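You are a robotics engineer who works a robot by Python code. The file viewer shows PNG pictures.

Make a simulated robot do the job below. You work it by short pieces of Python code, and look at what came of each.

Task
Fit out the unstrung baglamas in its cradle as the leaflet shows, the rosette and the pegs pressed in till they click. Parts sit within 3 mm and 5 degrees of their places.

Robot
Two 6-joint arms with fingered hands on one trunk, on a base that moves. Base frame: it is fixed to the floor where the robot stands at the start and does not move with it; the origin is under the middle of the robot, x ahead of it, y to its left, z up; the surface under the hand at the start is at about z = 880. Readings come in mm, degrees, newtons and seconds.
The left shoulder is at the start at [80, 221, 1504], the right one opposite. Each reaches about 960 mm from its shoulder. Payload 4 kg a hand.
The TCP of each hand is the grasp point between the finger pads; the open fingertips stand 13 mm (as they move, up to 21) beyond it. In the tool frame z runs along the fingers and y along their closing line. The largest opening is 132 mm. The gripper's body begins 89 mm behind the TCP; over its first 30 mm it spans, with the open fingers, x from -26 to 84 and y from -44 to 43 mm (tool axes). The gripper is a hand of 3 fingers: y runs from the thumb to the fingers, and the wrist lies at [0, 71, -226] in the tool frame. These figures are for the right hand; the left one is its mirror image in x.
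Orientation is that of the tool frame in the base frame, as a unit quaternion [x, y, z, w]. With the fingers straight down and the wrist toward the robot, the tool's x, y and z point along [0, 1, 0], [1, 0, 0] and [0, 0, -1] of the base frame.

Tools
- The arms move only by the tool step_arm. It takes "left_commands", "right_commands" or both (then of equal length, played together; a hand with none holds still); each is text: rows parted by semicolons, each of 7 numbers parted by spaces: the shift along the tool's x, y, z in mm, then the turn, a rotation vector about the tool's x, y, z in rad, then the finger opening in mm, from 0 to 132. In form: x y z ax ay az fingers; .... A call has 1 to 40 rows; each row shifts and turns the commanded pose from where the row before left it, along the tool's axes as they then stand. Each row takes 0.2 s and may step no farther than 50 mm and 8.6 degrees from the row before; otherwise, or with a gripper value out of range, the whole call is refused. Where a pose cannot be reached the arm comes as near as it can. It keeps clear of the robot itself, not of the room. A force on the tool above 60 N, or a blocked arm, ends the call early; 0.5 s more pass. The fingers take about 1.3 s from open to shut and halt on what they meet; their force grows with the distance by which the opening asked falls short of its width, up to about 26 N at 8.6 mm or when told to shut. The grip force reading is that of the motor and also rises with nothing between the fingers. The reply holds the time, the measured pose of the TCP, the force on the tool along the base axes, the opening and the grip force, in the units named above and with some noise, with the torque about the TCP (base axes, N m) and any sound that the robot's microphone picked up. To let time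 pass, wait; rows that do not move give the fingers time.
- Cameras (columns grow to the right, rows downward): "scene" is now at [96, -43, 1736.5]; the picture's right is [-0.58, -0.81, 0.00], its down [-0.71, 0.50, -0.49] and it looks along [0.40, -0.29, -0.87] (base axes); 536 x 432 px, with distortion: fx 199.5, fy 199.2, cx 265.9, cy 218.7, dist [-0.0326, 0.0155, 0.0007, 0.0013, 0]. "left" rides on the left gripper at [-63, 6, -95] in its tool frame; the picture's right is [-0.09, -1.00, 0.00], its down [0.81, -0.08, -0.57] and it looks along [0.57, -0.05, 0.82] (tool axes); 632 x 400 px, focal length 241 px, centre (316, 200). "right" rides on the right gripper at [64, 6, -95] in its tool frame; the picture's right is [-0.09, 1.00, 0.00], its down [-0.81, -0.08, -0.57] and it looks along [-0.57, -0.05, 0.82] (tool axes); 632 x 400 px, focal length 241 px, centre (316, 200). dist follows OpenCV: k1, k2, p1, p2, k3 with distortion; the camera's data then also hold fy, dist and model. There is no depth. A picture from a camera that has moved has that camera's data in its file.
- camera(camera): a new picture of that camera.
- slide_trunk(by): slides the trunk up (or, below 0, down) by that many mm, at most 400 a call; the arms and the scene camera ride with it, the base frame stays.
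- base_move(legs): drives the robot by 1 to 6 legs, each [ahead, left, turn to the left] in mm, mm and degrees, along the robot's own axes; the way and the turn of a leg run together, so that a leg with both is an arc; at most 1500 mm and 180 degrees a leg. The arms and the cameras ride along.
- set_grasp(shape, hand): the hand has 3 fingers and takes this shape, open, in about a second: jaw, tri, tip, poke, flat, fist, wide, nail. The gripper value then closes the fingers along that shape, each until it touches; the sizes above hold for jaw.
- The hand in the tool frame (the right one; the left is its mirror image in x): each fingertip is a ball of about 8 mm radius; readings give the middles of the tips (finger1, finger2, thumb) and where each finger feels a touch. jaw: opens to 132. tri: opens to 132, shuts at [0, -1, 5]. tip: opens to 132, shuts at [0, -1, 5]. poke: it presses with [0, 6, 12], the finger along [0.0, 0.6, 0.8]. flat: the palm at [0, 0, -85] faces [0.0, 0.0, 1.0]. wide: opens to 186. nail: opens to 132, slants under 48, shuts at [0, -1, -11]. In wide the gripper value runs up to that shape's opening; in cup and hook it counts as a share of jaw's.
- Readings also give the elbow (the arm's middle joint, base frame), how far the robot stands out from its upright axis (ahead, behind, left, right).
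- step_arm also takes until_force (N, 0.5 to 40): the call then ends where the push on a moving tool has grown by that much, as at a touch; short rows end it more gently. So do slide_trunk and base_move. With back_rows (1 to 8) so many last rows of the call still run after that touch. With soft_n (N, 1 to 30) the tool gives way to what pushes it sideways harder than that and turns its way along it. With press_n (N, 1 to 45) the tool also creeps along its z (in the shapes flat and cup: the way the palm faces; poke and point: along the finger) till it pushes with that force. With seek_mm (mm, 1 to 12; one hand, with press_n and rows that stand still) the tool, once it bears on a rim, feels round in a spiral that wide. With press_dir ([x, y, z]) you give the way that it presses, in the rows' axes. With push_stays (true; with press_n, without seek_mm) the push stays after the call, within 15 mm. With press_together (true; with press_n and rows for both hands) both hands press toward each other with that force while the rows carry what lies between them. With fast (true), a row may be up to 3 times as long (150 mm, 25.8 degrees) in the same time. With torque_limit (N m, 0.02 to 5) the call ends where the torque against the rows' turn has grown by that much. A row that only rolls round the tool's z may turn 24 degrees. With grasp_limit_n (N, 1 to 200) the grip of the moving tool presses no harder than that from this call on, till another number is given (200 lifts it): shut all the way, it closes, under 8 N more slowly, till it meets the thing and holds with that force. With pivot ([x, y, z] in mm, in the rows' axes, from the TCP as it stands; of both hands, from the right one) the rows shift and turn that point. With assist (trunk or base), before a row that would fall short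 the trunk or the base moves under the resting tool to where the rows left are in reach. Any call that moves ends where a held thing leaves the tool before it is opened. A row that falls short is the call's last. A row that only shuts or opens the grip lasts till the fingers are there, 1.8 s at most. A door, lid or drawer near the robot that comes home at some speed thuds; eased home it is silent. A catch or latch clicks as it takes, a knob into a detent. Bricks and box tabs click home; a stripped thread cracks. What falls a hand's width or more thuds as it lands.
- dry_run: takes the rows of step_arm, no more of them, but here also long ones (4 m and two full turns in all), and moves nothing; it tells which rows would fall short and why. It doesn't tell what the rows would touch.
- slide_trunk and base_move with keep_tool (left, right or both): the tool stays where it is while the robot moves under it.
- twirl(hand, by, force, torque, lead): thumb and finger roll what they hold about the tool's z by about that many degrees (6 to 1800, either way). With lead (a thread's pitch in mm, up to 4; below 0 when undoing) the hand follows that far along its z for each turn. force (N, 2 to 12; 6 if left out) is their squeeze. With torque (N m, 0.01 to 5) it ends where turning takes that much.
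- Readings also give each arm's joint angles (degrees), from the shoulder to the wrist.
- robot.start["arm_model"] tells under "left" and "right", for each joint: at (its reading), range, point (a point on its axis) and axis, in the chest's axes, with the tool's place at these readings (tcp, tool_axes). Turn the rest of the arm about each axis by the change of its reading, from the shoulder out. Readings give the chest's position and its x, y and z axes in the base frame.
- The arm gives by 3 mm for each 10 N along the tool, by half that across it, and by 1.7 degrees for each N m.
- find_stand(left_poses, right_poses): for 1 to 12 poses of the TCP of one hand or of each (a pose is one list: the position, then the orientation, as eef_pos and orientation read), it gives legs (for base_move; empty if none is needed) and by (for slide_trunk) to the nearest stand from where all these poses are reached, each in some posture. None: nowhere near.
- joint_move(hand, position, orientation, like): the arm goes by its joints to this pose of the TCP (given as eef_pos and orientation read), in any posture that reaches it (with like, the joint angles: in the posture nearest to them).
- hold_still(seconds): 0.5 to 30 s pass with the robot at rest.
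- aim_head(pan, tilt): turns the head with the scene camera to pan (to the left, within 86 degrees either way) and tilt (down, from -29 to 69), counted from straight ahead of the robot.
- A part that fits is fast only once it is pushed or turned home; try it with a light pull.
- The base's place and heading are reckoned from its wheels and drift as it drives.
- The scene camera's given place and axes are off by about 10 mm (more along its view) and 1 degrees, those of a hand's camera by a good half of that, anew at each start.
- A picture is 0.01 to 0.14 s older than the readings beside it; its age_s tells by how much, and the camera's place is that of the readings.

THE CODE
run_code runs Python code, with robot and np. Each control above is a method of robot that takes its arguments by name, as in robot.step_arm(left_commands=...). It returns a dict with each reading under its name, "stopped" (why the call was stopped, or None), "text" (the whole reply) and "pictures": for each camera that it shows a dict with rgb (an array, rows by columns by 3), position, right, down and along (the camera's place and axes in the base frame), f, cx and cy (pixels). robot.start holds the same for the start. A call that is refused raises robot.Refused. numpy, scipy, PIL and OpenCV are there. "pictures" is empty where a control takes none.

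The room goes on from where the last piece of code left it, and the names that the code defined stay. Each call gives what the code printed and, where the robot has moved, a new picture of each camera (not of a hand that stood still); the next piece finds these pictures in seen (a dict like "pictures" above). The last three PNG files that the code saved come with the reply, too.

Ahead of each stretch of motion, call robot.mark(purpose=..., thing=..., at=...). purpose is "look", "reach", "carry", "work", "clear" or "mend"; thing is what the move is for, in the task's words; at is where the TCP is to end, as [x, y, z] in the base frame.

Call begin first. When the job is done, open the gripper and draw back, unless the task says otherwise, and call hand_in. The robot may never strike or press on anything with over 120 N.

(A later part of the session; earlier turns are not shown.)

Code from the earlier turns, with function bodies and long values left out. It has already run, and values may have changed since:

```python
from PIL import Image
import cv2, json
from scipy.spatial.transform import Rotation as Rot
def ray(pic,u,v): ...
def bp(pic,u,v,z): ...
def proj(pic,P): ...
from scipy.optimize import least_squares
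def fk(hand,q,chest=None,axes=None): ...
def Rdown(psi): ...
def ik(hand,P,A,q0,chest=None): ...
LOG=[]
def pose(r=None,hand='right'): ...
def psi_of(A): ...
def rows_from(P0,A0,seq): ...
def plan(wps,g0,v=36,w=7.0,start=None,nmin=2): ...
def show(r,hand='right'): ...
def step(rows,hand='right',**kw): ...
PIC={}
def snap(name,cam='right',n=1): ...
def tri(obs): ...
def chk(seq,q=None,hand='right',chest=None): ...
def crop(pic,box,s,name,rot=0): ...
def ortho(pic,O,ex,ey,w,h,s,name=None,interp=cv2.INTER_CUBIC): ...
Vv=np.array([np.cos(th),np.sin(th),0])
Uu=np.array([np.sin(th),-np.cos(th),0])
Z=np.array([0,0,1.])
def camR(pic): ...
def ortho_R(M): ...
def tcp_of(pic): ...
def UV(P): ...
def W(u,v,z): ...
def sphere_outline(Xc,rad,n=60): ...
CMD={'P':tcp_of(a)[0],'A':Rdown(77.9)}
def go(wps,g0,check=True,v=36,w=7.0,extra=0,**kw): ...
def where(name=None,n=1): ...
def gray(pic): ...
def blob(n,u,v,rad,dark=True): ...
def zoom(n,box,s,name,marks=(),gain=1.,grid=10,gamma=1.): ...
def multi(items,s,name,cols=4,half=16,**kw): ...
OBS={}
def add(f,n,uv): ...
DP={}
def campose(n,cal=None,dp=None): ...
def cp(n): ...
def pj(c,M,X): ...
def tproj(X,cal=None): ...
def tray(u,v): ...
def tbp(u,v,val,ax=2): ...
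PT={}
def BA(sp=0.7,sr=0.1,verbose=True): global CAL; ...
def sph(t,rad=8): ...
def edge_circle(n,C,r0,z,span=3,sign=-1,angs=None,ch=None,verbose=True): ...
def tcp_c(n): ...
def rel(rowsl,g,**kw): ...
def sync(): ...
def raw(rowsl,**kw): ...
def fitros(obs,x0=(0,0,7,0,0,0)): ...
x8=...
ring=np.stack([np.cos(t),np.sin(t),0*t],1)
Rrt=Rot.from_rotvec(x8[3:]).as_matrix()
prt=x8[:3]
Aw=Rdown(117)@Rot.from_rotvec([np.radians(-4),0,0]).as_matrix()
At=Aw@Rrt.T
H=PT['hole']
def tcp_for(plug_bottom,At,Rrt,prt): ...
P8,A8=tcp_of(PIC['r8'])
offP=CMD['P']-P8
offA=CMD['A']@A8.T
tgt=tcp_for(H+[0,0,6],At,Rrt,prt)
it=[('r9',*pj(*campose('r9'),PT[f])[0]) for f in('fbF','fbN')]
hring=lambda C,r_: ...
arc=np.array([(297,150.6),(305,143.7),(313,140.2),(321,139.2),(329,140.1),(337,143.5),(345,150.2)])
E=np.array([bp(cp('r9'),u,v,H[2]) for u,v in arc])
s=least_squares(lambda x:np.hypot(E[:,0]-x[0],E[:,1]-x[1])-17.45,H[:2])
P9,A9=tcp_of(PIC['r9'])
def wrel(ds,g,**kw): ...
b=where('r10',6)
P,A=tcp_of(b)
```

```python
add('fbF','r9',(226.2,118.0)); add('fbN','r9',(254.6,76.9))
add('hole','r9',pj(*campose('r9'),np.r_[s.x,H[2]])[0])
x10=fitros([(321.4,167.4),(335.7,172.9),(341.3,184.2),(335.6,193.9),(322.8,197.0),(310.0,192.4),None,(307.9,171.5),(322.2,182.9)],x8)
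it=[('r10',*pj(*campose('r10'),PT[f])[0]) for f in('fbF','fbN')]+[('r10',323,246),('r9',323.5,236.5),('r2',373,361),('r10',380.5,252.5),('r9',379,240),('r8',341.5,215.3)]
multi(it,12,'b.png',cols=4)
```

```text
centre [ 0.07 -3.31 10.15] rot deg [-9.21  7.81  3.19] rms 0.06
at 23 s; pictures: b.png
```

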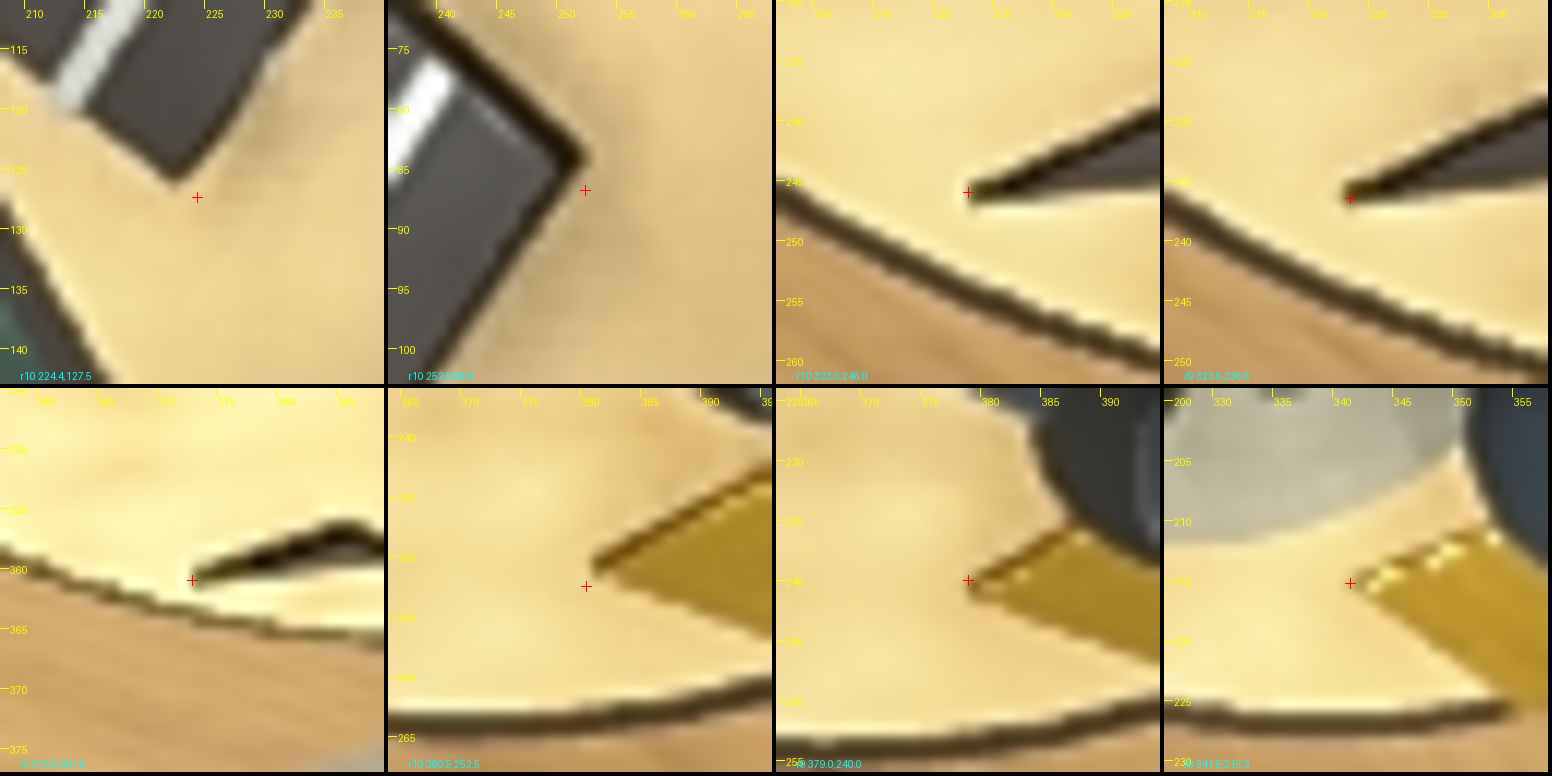

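```python
add('fbF','r10',(222.6,126.6)); add('fbN','r10',(252.3,84.8))
add('mkF','r10',(323.0,246.6)); add('mkF','r9',(323.1,236.6)); add('mkF','r2',(373.1,361.0))
add('tpF','r10',(380.9,251.3)); add('tpF','r9',(378.9,240.9)); add('tpF','r8',(341.8,215.3)); add('tpF','r2',(410.0,360.0))
BA(verbose=False)
for f in('hole','fbF','fbN','mkF','tpF'): print(f,UV(PT[f]),[round(float(np.linalg.norm(pj(*campose(n),PT[f])[0]-uv)),1) for n,uv in OBS[f].items()])
for n in DP: print(n,UV(DP[n][:3]))
x10=fitros([(321.4,167.4),(335.7,172.9),(341.3,184.2),(335.6,193.9),(322.8,197.0),(310.0,192.4),None,(307.9,171.5),(322.2,182.9)],x8)
P,A=tcp_c('r10'); R10=Rot.from_rotvec(x10[3:]).as_matrix()
print('plug',UV(P+A@(x10[:3]+R10@[0,0,9])),'top',UV(P+A@x10[:3]),'axis',UV(A@R10[:,2]))
```

```text
cal [ 6.12 -4.97 -9.82] [ 0.34 -0.04  0.44] sd [0.66 0.59 0.7 ] [0.16 0.18 0.12] cost 18.092219851169823
hole [-79.49 597.64 961.98] [0.3, 0.2, 0.3]
fbF [-21.79 611.69 963.91] [0.4, 0.3, 0.3, 0.2]
fbN [-22.06 584.   963.57] [0.4, 0.6, 0.2, 0.4]
mkF [-120.83  640.55  963.02] [0.2, 0.2, 0.0]
tpF [-152.08  612.98  962.45] [0.2, 0.2, 0.2, 0.4]
r0 [ 0.1  -0.03 -0.09]
r1 [-0.27 -0.17 -0.03]
r2 [-0.29 -0.45 -0.27]
r3 [0.44 0.88 0.07]
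r4 [0.24 0.31 0.26]
r8 [ 0.23 -0.17  0.02]
r10 [-0.47  0.11 -0.02]
r9 [ 0.04 -0.43  0.36]
centre [ 0.02 -3.29 10.19] rot deg [-9.21  7.85  3.25] rms 0.06
plug [-79.41 596.12 960.17] top [-79.63 597.08 969.11] axis [ 0.03 -0.11 -0.99]
at 23 s; pictures: none, as the robot has not moved
```

```python
robot.mark(purpose='work',thing='rosette',at=list(CMD['P']-[0,0,2]))
r=wrel([(0,0.8,0),(0,0.7,0),(0,0,-0.7),(0,0,-0.7),(0,0,0),(0,0,0)],20)
b=where('r11',6)
zoom('r11',(260,120,400,230),11,'a.png',gain=1.,grid=5)
```

```text
t 24.5 P [ 591.6 -107.3  978.4] psi 120.1 z [  8.8  -6.5 -99.4] F [0.2, 1.8, 3.9] T [-0.01, 0.02, -0.01] w 26.3 gf 10.3 stop None
   q [-22.5, 17.3, 0.0, 85.8, -44.9, -91.9, -102.9] tips [[12.1, 21.7, 5.2], [-11.6, 21.0, 4.9], [-0.4, -20.9, 4.0]]
   extra {'left_mean force': [0.02, 0.24, 0.25], 'right_mean force': [-0.25, 1.61, 3.14], 'right_touch': [[9.4, 15.8, 5.8], [-8.5, 15.9, 7.2], [1.9, -23.2, 14.6]], "right joints allow a turn about the tool's z of": [40.0, -60.0]}
cam-TCP [ 591.09 -105.48  977.94] UV [-82.34 594.75 977.94] psi 119.99 z [  8.87  -6.67 -99.38] | cmd-err [-2.17  2.35  0.41]
at 25 s; pictures: scene, a.png
```

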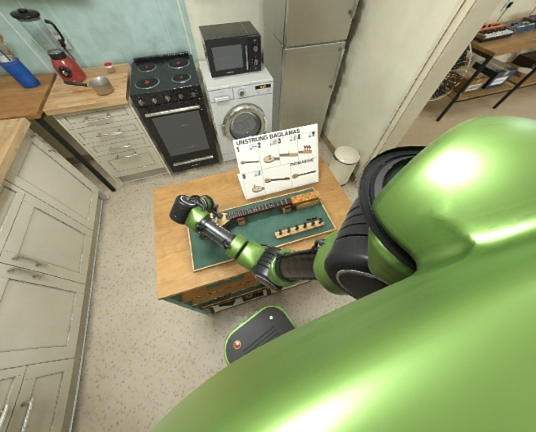

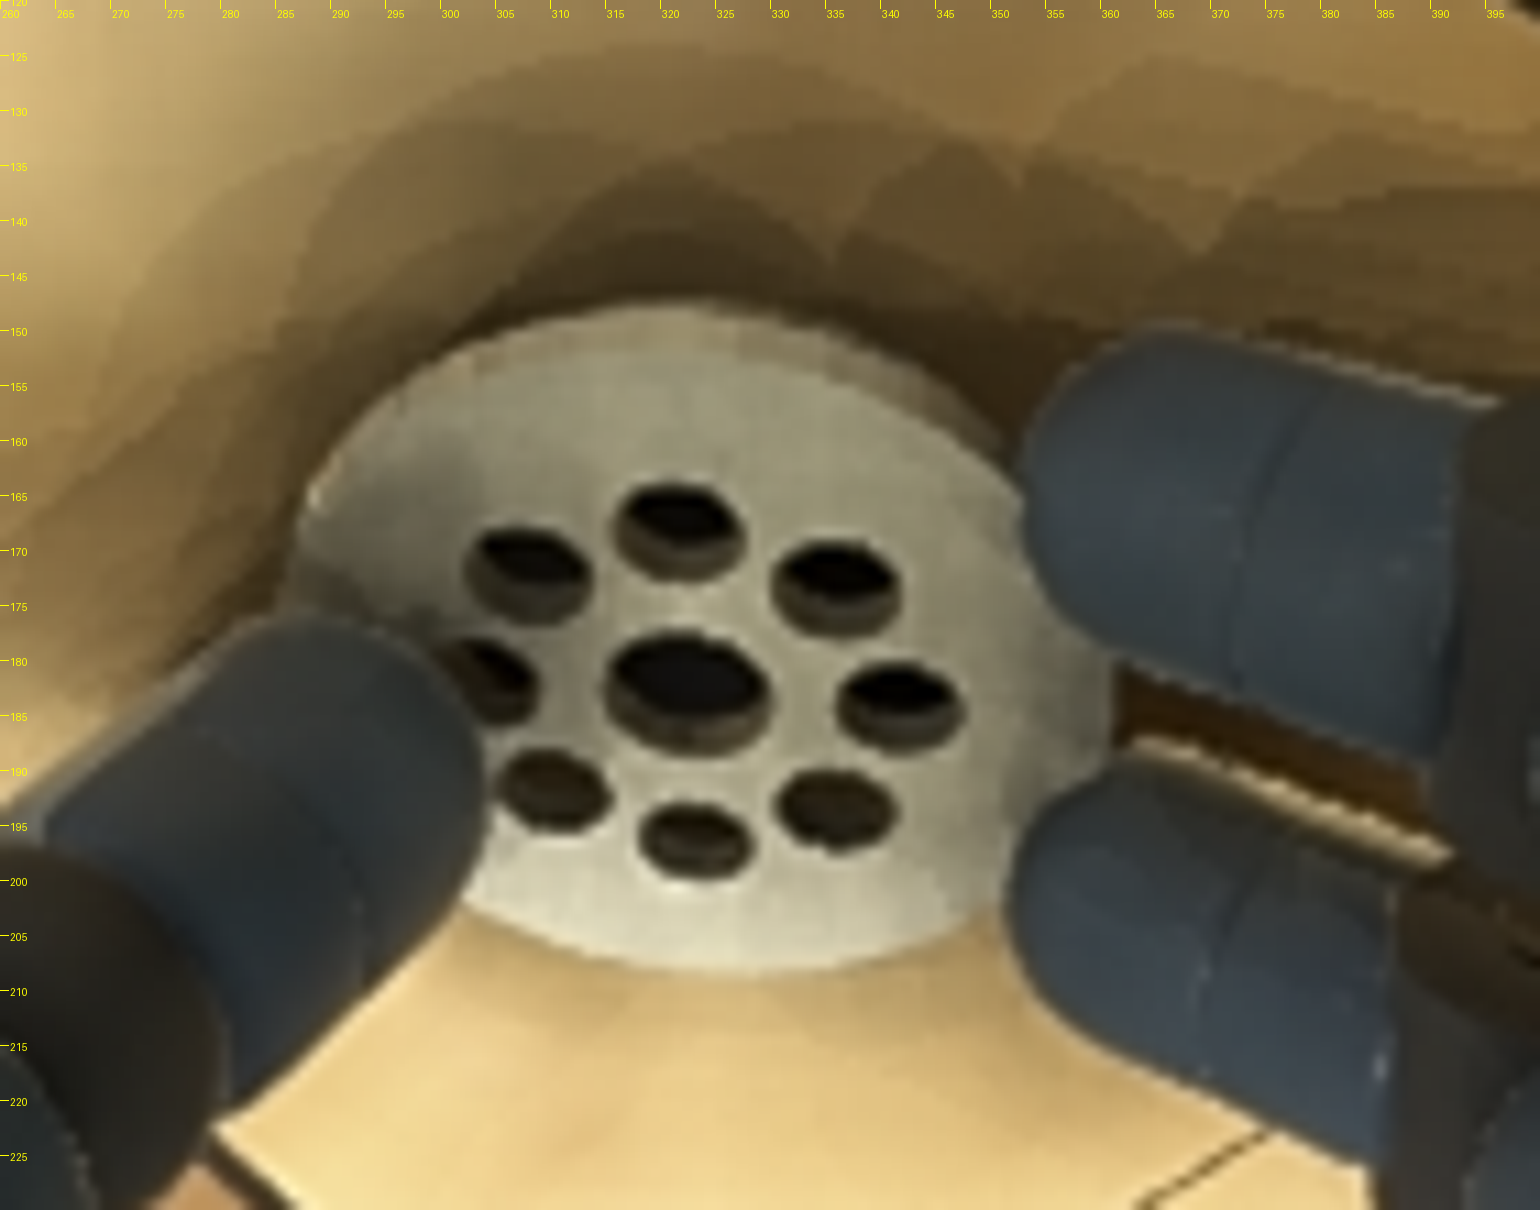

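```python
def track(f,n_from,n_to,half=7,search=5):
    """match feature f from one picture into the next (similar views) with subpixel template matching"""
    uv=np.array(OBS[f][n_from]); X=PT.get(f)
    g0=gray(PIC[n_from]).astype(np.float32); g1=gray(PIC[n_to]).astype(np.float32)
    guess=pj(*campose(n_to),X)[0]
    # warp by the horizontal plane through the point
    c0,M0=campose(n_from); c1,M1=campose(n_to); X0=bp(cp(n_from),*uv,X[2])
    guess=pj(c1,M1,X0)[0]; s=4
    xs,ys=np.meshgrid(np.arange(-half*s,half*s+1)/s+guess[0],np.arange(-half*s,half*s+1)/s+guess[1])
    D=np.stack([(xs-316)/241.4,(ys-200)/241.4,np.ones_like(xs)],-1)@M1.T; Pw=c1+D*((X[2]-c1[2])/D[...,2:])
    q=(pj(c0,M0,Pw.reshape(-1,3))-.5).reshape(xs.shape+(2,)).astype(np.float32)
    T=cv2.remap(g0,q[...,0],q[...,1],cv2.INTER_CUBIC)
    h2=half+search; xs,ys=np.meshgrid(np.arange(-h2*s,h2*s+1)/s+guess[0]-.5,np.arange(-h2*s,h2*s+1)/s+guess[1]-.5)
    I=cv2.remap(g1,xs.astype(np.float32),ys.astype(np.float32),cv2.INTER_CUBIC)
    m=cv2.matchTemplate(I,T,cv2.TM_CCOEFF_NORMED); _,mx,_,loc=cv2.minMaxLoc(m)
    return guess+np.array(loc)/s-search,mx
def localize(n,fs,n_from,thr=.85,**kw):
    ob=[]
    DP.pop(n,None)
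    for f in fs:
        uv,sc=track(f,n_from,n,**kw)
        if sc>thr: add(f,n,uv); ob.append(f)
        else: print('  miss',f,round(sc,2))
    return refit(n)
def refit(n):
    ob=[f for f in OBS if n in OBS[f] and f in PT]
    def res(dp): 
        c,M=campose(n,None,dp); return np.r_[dp[:3]/.7,dp[3:]/np.radians(.1),np.concatenate([(pj(c,M,PT[f])[0]-OBS[f][n])/.3 for f in ob])]
    s=least_squares(res,np.zeros(6),x_scale=[1,1,1,.002,.002,.002]); DP[n]=s.x; print(n,'dp',UV(s.x[:3]),'res px',np.round(s.fun[6:]*.3,1))
localize('r11',['fbF','fbN','mkF','tpF'],'r10')
x11=fitros([(321.6,168.4),(335.9,173.5),(341.8,184.3),(335.9,193.6),(323.2,196.4),(310.3,191.9),None,(308.0,172.4),(322.6,183.1)],x8)
P,A=tcp_c('r11'); R11=Rot.from_rotvec(x11[3:]).as_matrix()
print('tcp',UV(P),'plug',UV(P+A@(x11[:3]+R11@[0,0,9])),'top',UV(P+A@x11[:3]),'axis',UV(A@R11[:,2])*100,'hole',UV(PT['hole']))
for t_ in r['right_fingertips']: print(UV(P+A@np.array(t_)))
```

```text
r11 dp [-0.07 -0.19  0.08] res px [ 0.3 -0.2 -0.4  0.2  0.2  0.   0.1 -0. ]
centre [ 0.15 -3.12  9.75] rot deg [-8.89 11.7   3.04] rms 0.09
tcp [-82.41 594.56 978.02] plug [-79.18 596.46 959.77] top [-79.87 597.79 968.65] axis [  7.71 -14.76 -98.6 ] hole [-79.49 597.64 961.98]
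[-87.6  571.   970.12]
[-104.84  587.22  971.5 ]
[-68.68 610.72 976.19]
at 25 s; pictures: none, as the robot has not moved
```

```python
r=wrel([(-0.1,0.3,0.8),(-0.35,0.7,0),(0,0,0),(0,0,0)],20)
b=where('r12',6)
localize('r12',['fbF','fbN','mkF','tpF'],'r11')
zoom('r12',(260,120,400,230),11,'a.png',gain=1.,grid=5)
```

```text
t 25.4 P [ 592.1 -107.1  978.4] psi 120.0 z [  8.6  -6.8 -99.4] F [-1.1, 0.8, 1.8] T [0.04, 0.03, 0.01] w 26.3 gf 10.1 stop None
   q [-22.5, 17.5, 0.0, 85.7, -45.0, -91.9, -102.9] tips [[11.3, 21.3, 5.0], [-11.6, 21.0, 4.9], [-0.4, -20.9, 4.0]]
   extra {'left_mean force': [-0.09, -0.19, 0.09], 'right_mean force': [-0.08, 0.43, 2.38], 'right_touch': [[9.1, 15.9, 5.5], [-8.1, 16.2, 8.0], [1.8, -22.8, 14.1]], "right joints allow a turn about the tool's z of": [40.0, -60.0]}
cam-TCP [ 590.64 -104.75  978.02] UV [-82.89 594.1  978.02] psi 119.98 z [  8.71  -6.73 -99.39] | cmd-err [-3.7   2.96 -0.31]
r12 dp [0.2  0.7  0.16] res px [ 0.2 -0.2 -0.4  0.3  0.2  0.1  0.1 -0.1]
at 25 s; pictures: scene, a.png
```

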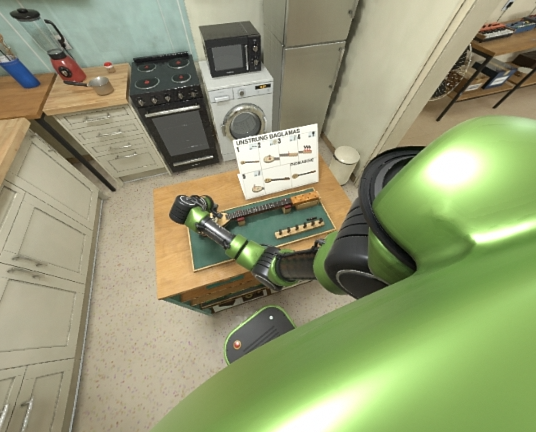

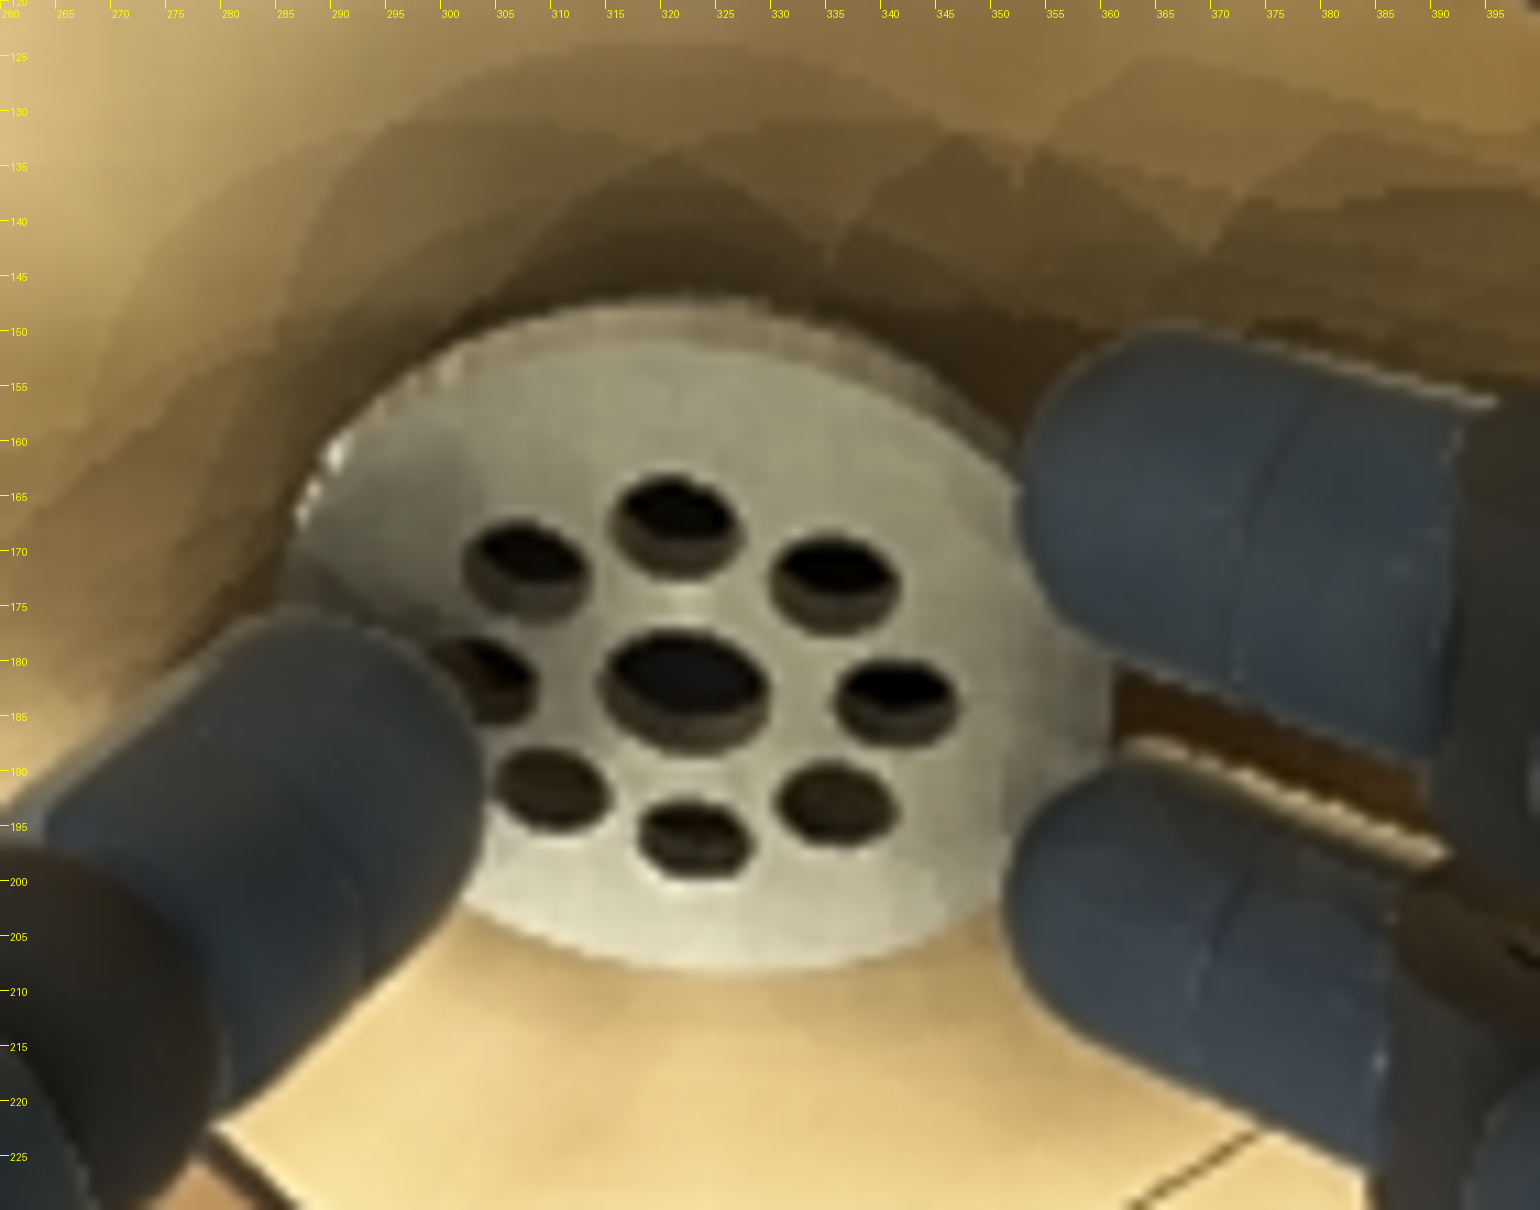

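```python
r=wrel([(-0.45,0.9,0.3),(0,0,0),(0,0,0)],20)
b=where('r13',4); localize('r13',['fbF','fbN','mkF','tpF'],'r12'); print(UV(tcp_c('r13')[0]))
r=raw([(0,0,0,0,0,0,36),(0,0,0,0,0,0,46),(0,0,-3,0,0,0,50),(0,0,-6,0,0,0,50),(0,0,-5,0,0,0,50),(0,0,0,0,0,0,50)])
b=where('r14',6)
localize('r14',['fbF','fbN','mkF','tpF'],'r12')
zoom('r14',(260,110,400,220),11,'a.png',gain=1.,grid=5)
```

```text
t 26.1 P [ 592.6 -107.1  980. ] psi 120.1 z [  8.7  -6.8 -99.4] F [0.2, -0.8, 1.4] T [0.03, 0.04, 0.05] w 26.4 gf 8.8 stop None
   q [-22.5, 17.8, 0.0, 85.2, -44.9, -91.8, -102.9] tips [[11.3, 21.3, 5.0], [-12.6, 20.4, 4.9], [-0.4, -20.9, 4.0]]
   extra {'left_mean force': [0.11, 0.23, -0.12], 'right_mean force': [-0.49, 0.0, 1.56], 'right_touch': [[11.6, 16.9, 7.2], [-8.0, 16.2, 8.3], [1.8, -23.0, 14.4]], "right joints allow a turn about the tool's z of": [40.0, -60.0]}
cam-TCP [ 592.76 -105.12  978.13] UV [-83.2  596.23 978.13] psi 120.11 z [  8.68  -6.52 -99.41] | cmd-err [-2.58  2.44 -0.5 ]
r13 dp [-0.36 -0.07 -0.24] res px [ 0.2 -0.2 -0.3  0.2  0.3  0.1  0.1 -0.2]
[-83.56 596.16 977.89]
t 28.7 P [ 590.6 -105.8  992.4] psi 120.2 z [  8.8  -6.5 -99.4] F [0.2, -0.6, 0.9] T [-0.03, -0.02, 0.01] w 50.4 gf 0.0 stop None
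   q [-22.6, 17.7, 0.0, 87.6, -45.1, -93.4, -104.3] tips [[12.2, 33.8, 4.4], [-12.0, 33.2, 5.7], [-0.2, -34.1, 3.4]]
   extra {"right joints allow a turn about the tool's z of": [40.0, -60.0]}
cam-TCP [ 590.64 -104.89  991.65] UV [-82.77 594.14 991.65] psi 120.08 z [  8.76  -6.66 -99.39] | cmd-err [-3.5   1.78 -0.9 ]
r14 dp [-0.18  0.3  -0.46] res px [ 0.  -0.1 -0.3  0.3  0.3 -0.   0.1 -0.3]
at 29 s; pictures: scene, right, a.png
```

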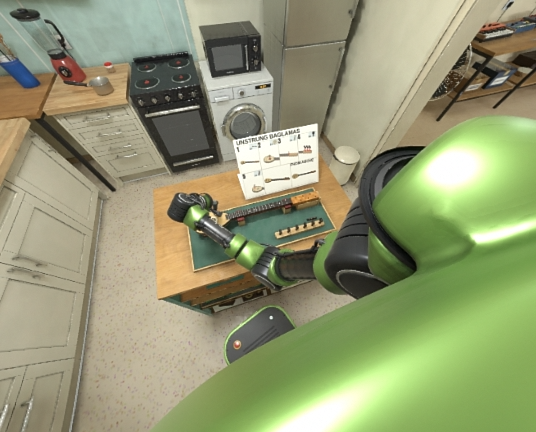

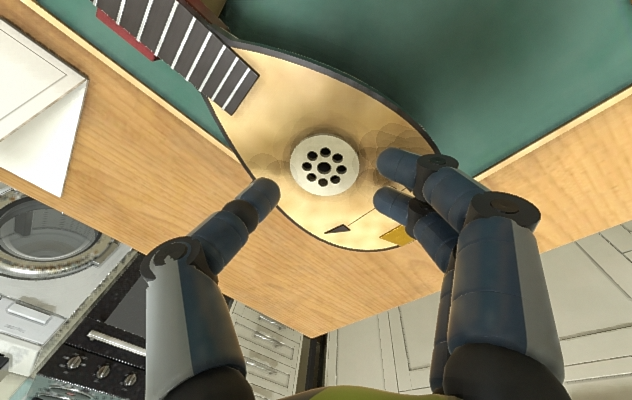

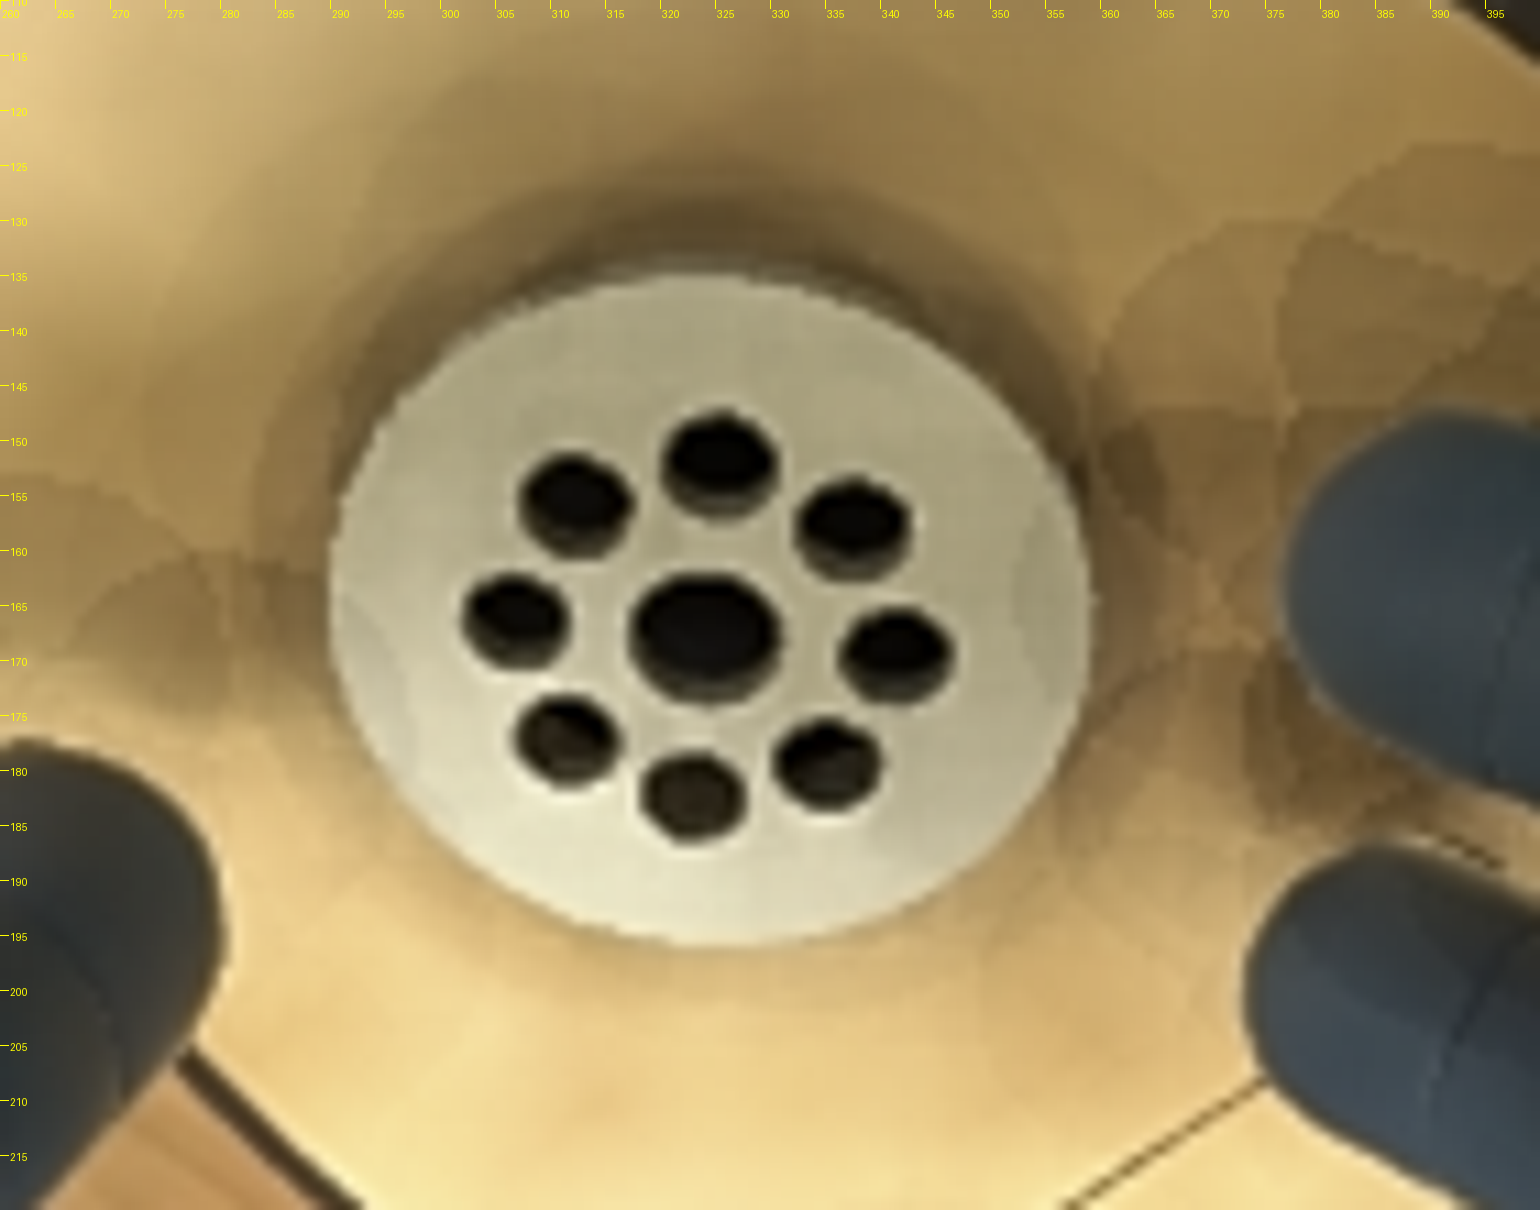

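```python
def ros_report(n,guess):
    hs=[blob(n,u,v,6.8) for u,v in guess[:8]]+[blob(n,*guess[8],9)]
    x=fitros(hs,(0,0,20,0,0,0)); P,A=tcp_c(n); Rr=A@Rot.from_rotvec(x[3:]).as_matrix()
    print('top',UV(P+A@x[:3]),'axis',UV(Rr[:,2])*100,'yaw mod45 %.1f'%((np.degrees(np.arctan2(Rr[:,0]@Vv,Rr[:,0]@Uu))+22.5)%45-22.5))
    return P+A@x[:3]
ros_report('r14',[(325.4,152.2),(337.5,158),(341.5,169.5),(335.2,179.5),(323,182.3),(311.5,177.2),(307,166.4),(312.3,156),(324,167.8)])
for z in(965,966,967,968): edge_circle('r14',PT['hole'],21.2,z,span=2,sign=-1,ch=2)
```

```text
centre [ 0.33 -1.8  27.18] rot deg [-5.77  2.66  8.33] rms 0.04
top [-80.49 598.38 964.35] axis [  -0.26    0.05 -100.  ] yaw mod45 -5.0
r14 circle [-80.3  598.13 965.  ] r 21.18 rms 0.11
r14 circle [-79.95 597.65 966.  ] r 21.01 rms 0.11
r14 circle [-79.6  597.17 967.  ] r 20.85 rms 0.10
r14 circle [-79.25 596.69 968.  ] r 20.68 rms 0.10
at 29 s; pictures: none, as the robot has not moved
```

```python
def sync(n=None):
    if n is None: n='_'; snap('_'); DP.pop('_',None)
    CMD['P'],CMD['A']=tcp_c(n)
sync('r14')
Ap=Rdown(122)@Rot.from_rotvec([np.radians(-2),0,0]).as_matrix()
Cc=W(-80.1,597.9,965)
robot.mark(purpose='work',thing='rosette',at=list(Cc+[0,0,14]))
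r=go([(CMD['P']+[0,0,0.5],Rdown(121)@Rot.from_rotvec([np.radians(2),0,0]).as_matrix(),14),(Cc-Ap@[0,2.5,18],Ap,10)],50,v=6,w=3,extra=2)
b=where('r15',4); localize('r15',['fbF','fbN','mkF','tpF'],'r14')
P,A=tcp_c('r15'); print(A.T@(Cc-P))
```

```text
min [ -22.2    18.8     0.     83.12  -44.24  -94.33 -109.11] max [ -18.39   20.7     0.     85.76  -36.8   -92.73 -104.84] end [ -18.39   20.7     0.     83.12  -36.8   -92.73 -109.11]
t 30.8 P [ 595.4 -111.8  983.1] psi 121.8 z [ -1.5   3.1 -99.9] F [0.4, 0.0, 0.7] T [0.02, 0.0, 0.02] w 9.4 gf 0.0 stop None
   q [-18.5, 20.0, 0.0, 84.6, -36.8, -93.2, -109.1] tips [[12.1, 12.8, 5.7], [-12.0, 12.5, 4.7], [0.8, -14.5, 4.0]]
   extra {'left_mean force': [0.02, 0.1, 0.09], 'right_mean force': [0.22, -0.24, 0.1], "right joints allow a turn about the tool's z of": [40.0, -60.0]}
cam-TCP [ 596.22 -110.69  982.14] UV [-78.97 601.24 982.14] psi 121.75 z [ -1.56   3.07 -99.94] | cmd-err [ 1.17  0.55 -0.77]
  miss tpF 0.65
r15 dp [-0.41 -0.53  0.66] res px [-0.  -0.  -0.3  0.1  0.6 -0.1]
[ 1.31  2.   17.87]
at 31 s; pictures: scene, right
```

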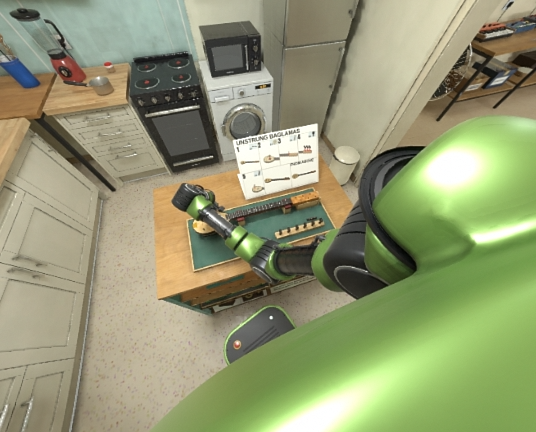

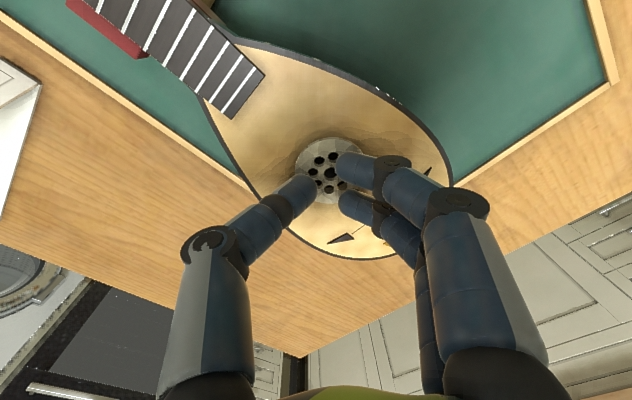

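```python
sync('r15')
w=CMD['A'].T@Z*np.radians(5.4)/3
rows='1.1 -0.2 2.5 0 0 0 10; 0 0 1 0 0 0 10; 0 0 0 0 0 0 10; 0 0 0 0 0 0 10; 0 0 0 0 0 0 10'
r=step(rows,press_n=3)
r=step('; '.join([f'0 0 0 {w[0]:.5f} {w[1]:.5f} {w[2]:.5f} 10']*3+['0 0 0 0 0 0 10']*2),press_n=3,pivot=[0,2.2,14])
b=where('r16',6); localize('r16',['fbF','fbN','mkF'],'r15')
zoom('r16',(270,120,390,220),12,'a.png',gain=1.3,grid=5)
```

```text
t 32.0 P [ 595.7 -111.1  981.4] psi 121.8 z [ -1.3   3.  -99.9] F [-0.8, -1.2, 3.1] T [-0.08, -0.03, -0.05] w 10.8 gf 0.1 stop None
   q [-18.5, 19.7, 0.0, 84.3, -36.9, -92.6, -108.8] tips [[12.1, 12.8, 5.7], [-12.0, 12.5, 4.7], [0.8, -14.5, 4.0]]
   extra {'left_mean force': [-0.27, 0.06, -0.05], 'right_mean force': [0.68, -0.53, 4.31], 'right_touch': [None, None, [2.5, -14.6, 15.2]], "right joints allow a turn about the tool's z of": [40.0, -60.0], 'heard': 'snap'}
t 33.4 P [ 594.2 -113.5  979.6] psi 127.2 z [ -2.1   3.1 -99.9] F [-1.2, -1.3, 2.1] T [-0.06, -0.05, 0.01] w 10.9 gf 0.1 stop None
   q [-18.1, 18.9, 0.0, 85.5, -35.4, -90.0, -113.5] tips [[12.1, 12.8, 5.7], [-12.0, 12.5, 4.7], [0.8, -14.5, 4.0]]
   extra {'left_mean force': [0.03, 0.14, 0.01], 'right_mean force': [-0.26, -0.9, 3.39], 'right_touch': [None, None, [1.0, -15.3, 14.5]], "right joints allow a turn about the tool's z of": [40.0, -50.0]}
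cam-TCP [ 594.11 -111.78  980.86] UV [-77.28 599.58 980.86] psi 127.05 z [ -2.12   3.12 -99.93] | cmd-err [-1.73 -1.65 -1.93]
r16 dp [-0.47 -0.25 -1.3 ] res px [ 0.1 -0.1 -0.3  0.2  0.3 -0.3]
at 33 s; pictures: scene, right, a.png
```

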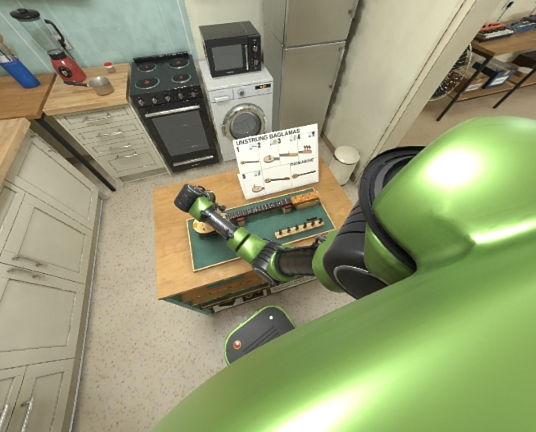

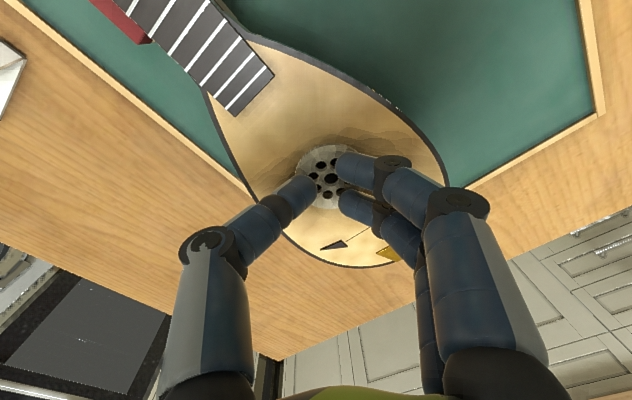

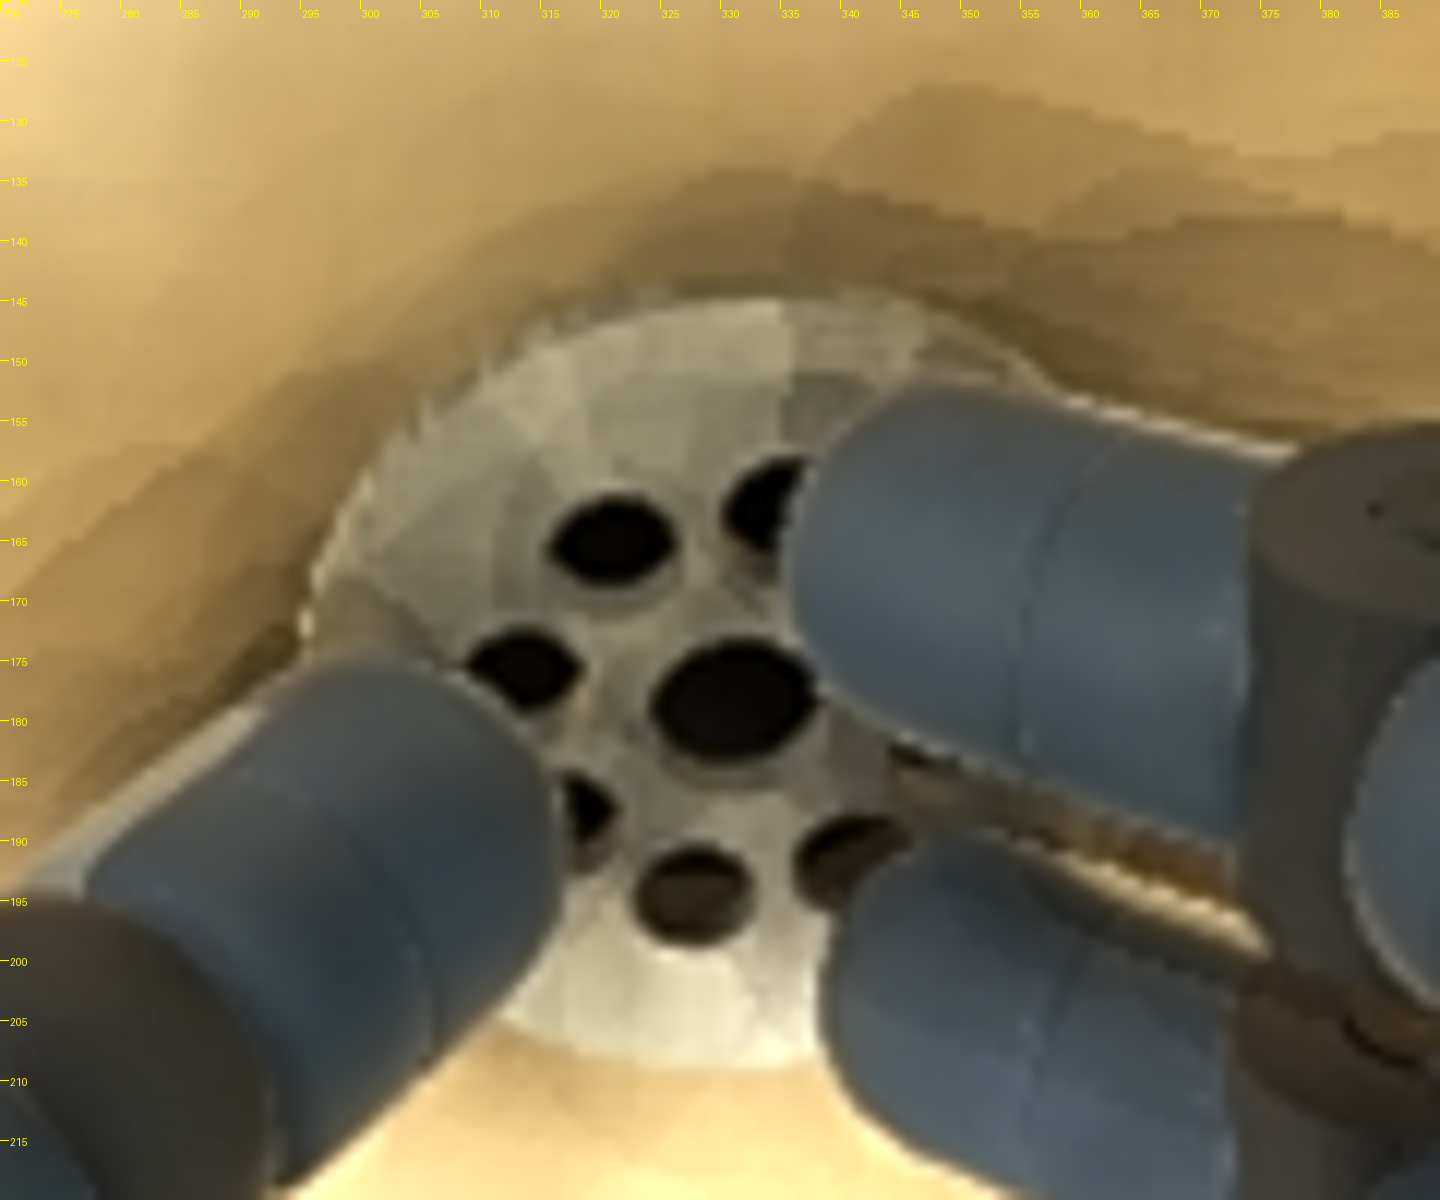

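```python
print([l for l in LOG[-2]['text'].split('\n') if 'heard' in l])
for n,obs in (('r16',[None,None,None,None,(327.7,194.7),None,(313.6,176.6),(321,166.3),(331,179.3)]),):
    for z in (964,965):
        E=np.array([UV(bp(cp(n),*o,z)) for o in obs if o]); print(z,E[-1],[(round((np.degrees(np.arctan2(*(e-E[-1])[1::-1]))+22.5)%45-22.5,1),round(np.linalg.norm(e-E[-1]),2)) for e in E[:-1]])
i1=ortho(cp('r14'),W(-110,628,964.8),Uu,-Vv,60,60,12); i2=ortho(cp('r16'),W(-110,628,964.8),Uu,-Vv,60,60,12)
Image.fromarray(np.hstack([i1,i2])).save('a.png')
```

```text
['heard: snap']
964 [-80.15 598.12 964.  ] [(np.float64(-4.2), np.float64(10.76)), (np.float64(-6.7), np.float64(10.21)), (np.float64(-5.7), np.float64(10.28))]
965 [-79.64 597.82 965.  ] [(np.float64(-4.2), np.float64(10.68)), (np.float64(-6.7), np.float64(10.13)), (np.float64(-5.7), np.float64(10.19))]
at 33 s; pictures: a.png
```

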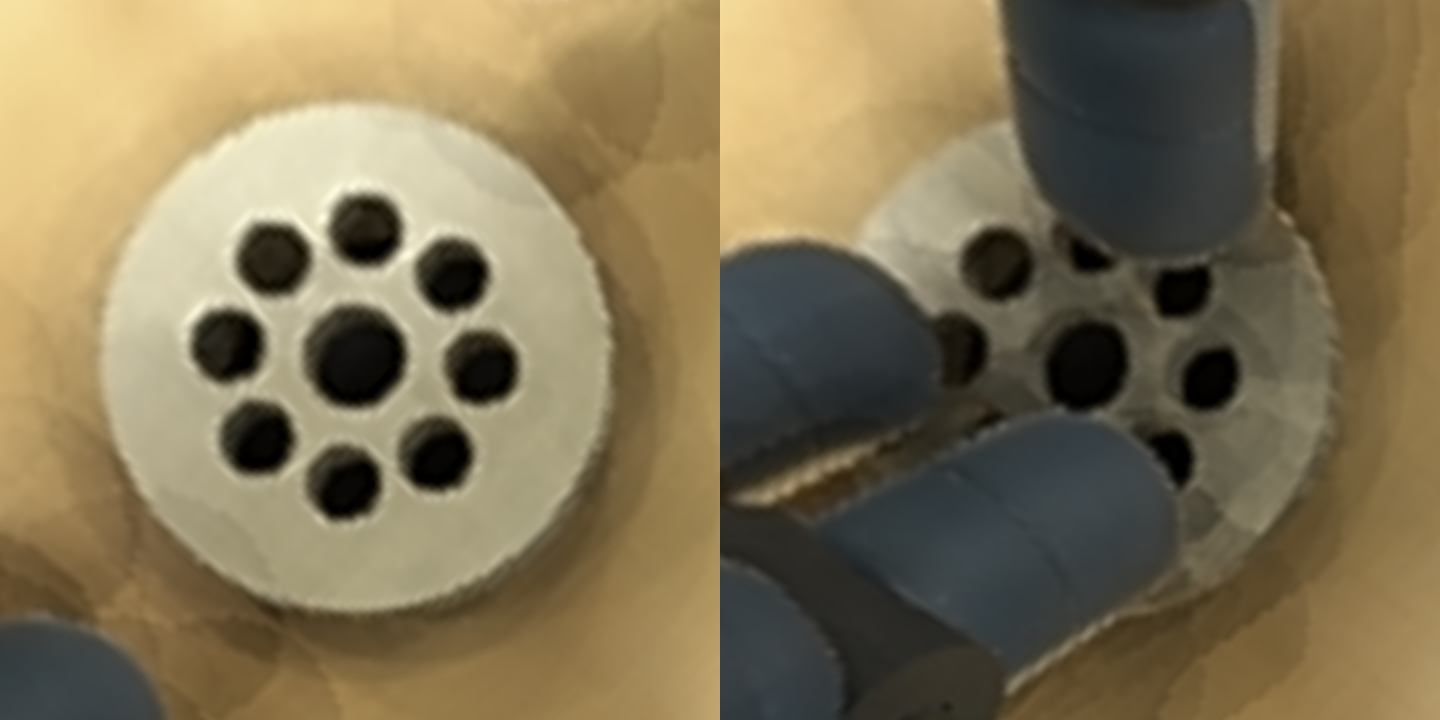

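```python
r=step('0 0 0 0.02 0 0 10; 0 0 0 0.02 0 0 10; 0 0 0 0 0 0 10; 0 0 0 0 0 0 10; 0 0 0 0 0 0 10',press_n=12)
b=where('r17',4); localize('r17',['fbF','fbN','mkF'],'r16')
nc=(PT['nutA']+PT['nutB'])/2; nd=UV(PT['nutA']-PT['nutB']); print(UV(nc),np.degrees(np.arctan2(nd[1],nd[0])),np.linalg.norm(nd))
ortho(cp('r2'),W(-30,510,903.7),Uu,-Vv,56,40,20,'a.png')
ortho(cp('r1'),W(270,625,963),Uu,-Vv,50,56,16,'b.png')
```

```text
t 35.0 P [ 594.4 -112.6  979.4] psi 127.1 z [   0.5   -0.3 -100. ] F [-3.0, -1.5, 13.2] T [-0.11, 0.01, -0.01] w 9.6 gf 0.1 stop None
   q [-19.1, 18.6, 0.0, 85.3, -37.9, -89.2, -112.4] tips [[12.1, 12.8, 5.7], [-12.0, 12.5, 4.7], [0.8, -14.5, 4.0]]
   extra {'left_mean force': [-0.03, -0.09, -0.09], 'right_mean force': [-1.84, -0.87, 11.32], 'right_touch': [[13.6, 10.6, 14.4], [-9.7, 12.2, 14.8], [1.6, -15.3, 14.9]], "right joints allow a turn about the tool's z of": [50.0, -50.0]}
cam-TCP [ 596.31 -111.99  979.32] UV [-77.76 601.73 979.32] psi 127.07 z [   0.51   -0.49 -100.  ] | cmd-err [ 0.47 -1.86 -3.48]
r17 dp [-0.08 -2.26 -0.57] res px [ 0.  -0.2 -0.2  0.1  0.5 -0.1]
[ -2.37 490.32 903.26] -16.500761549985445 30.451528902760472
at 35 s; pictures: scene, a.png, b.png
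```

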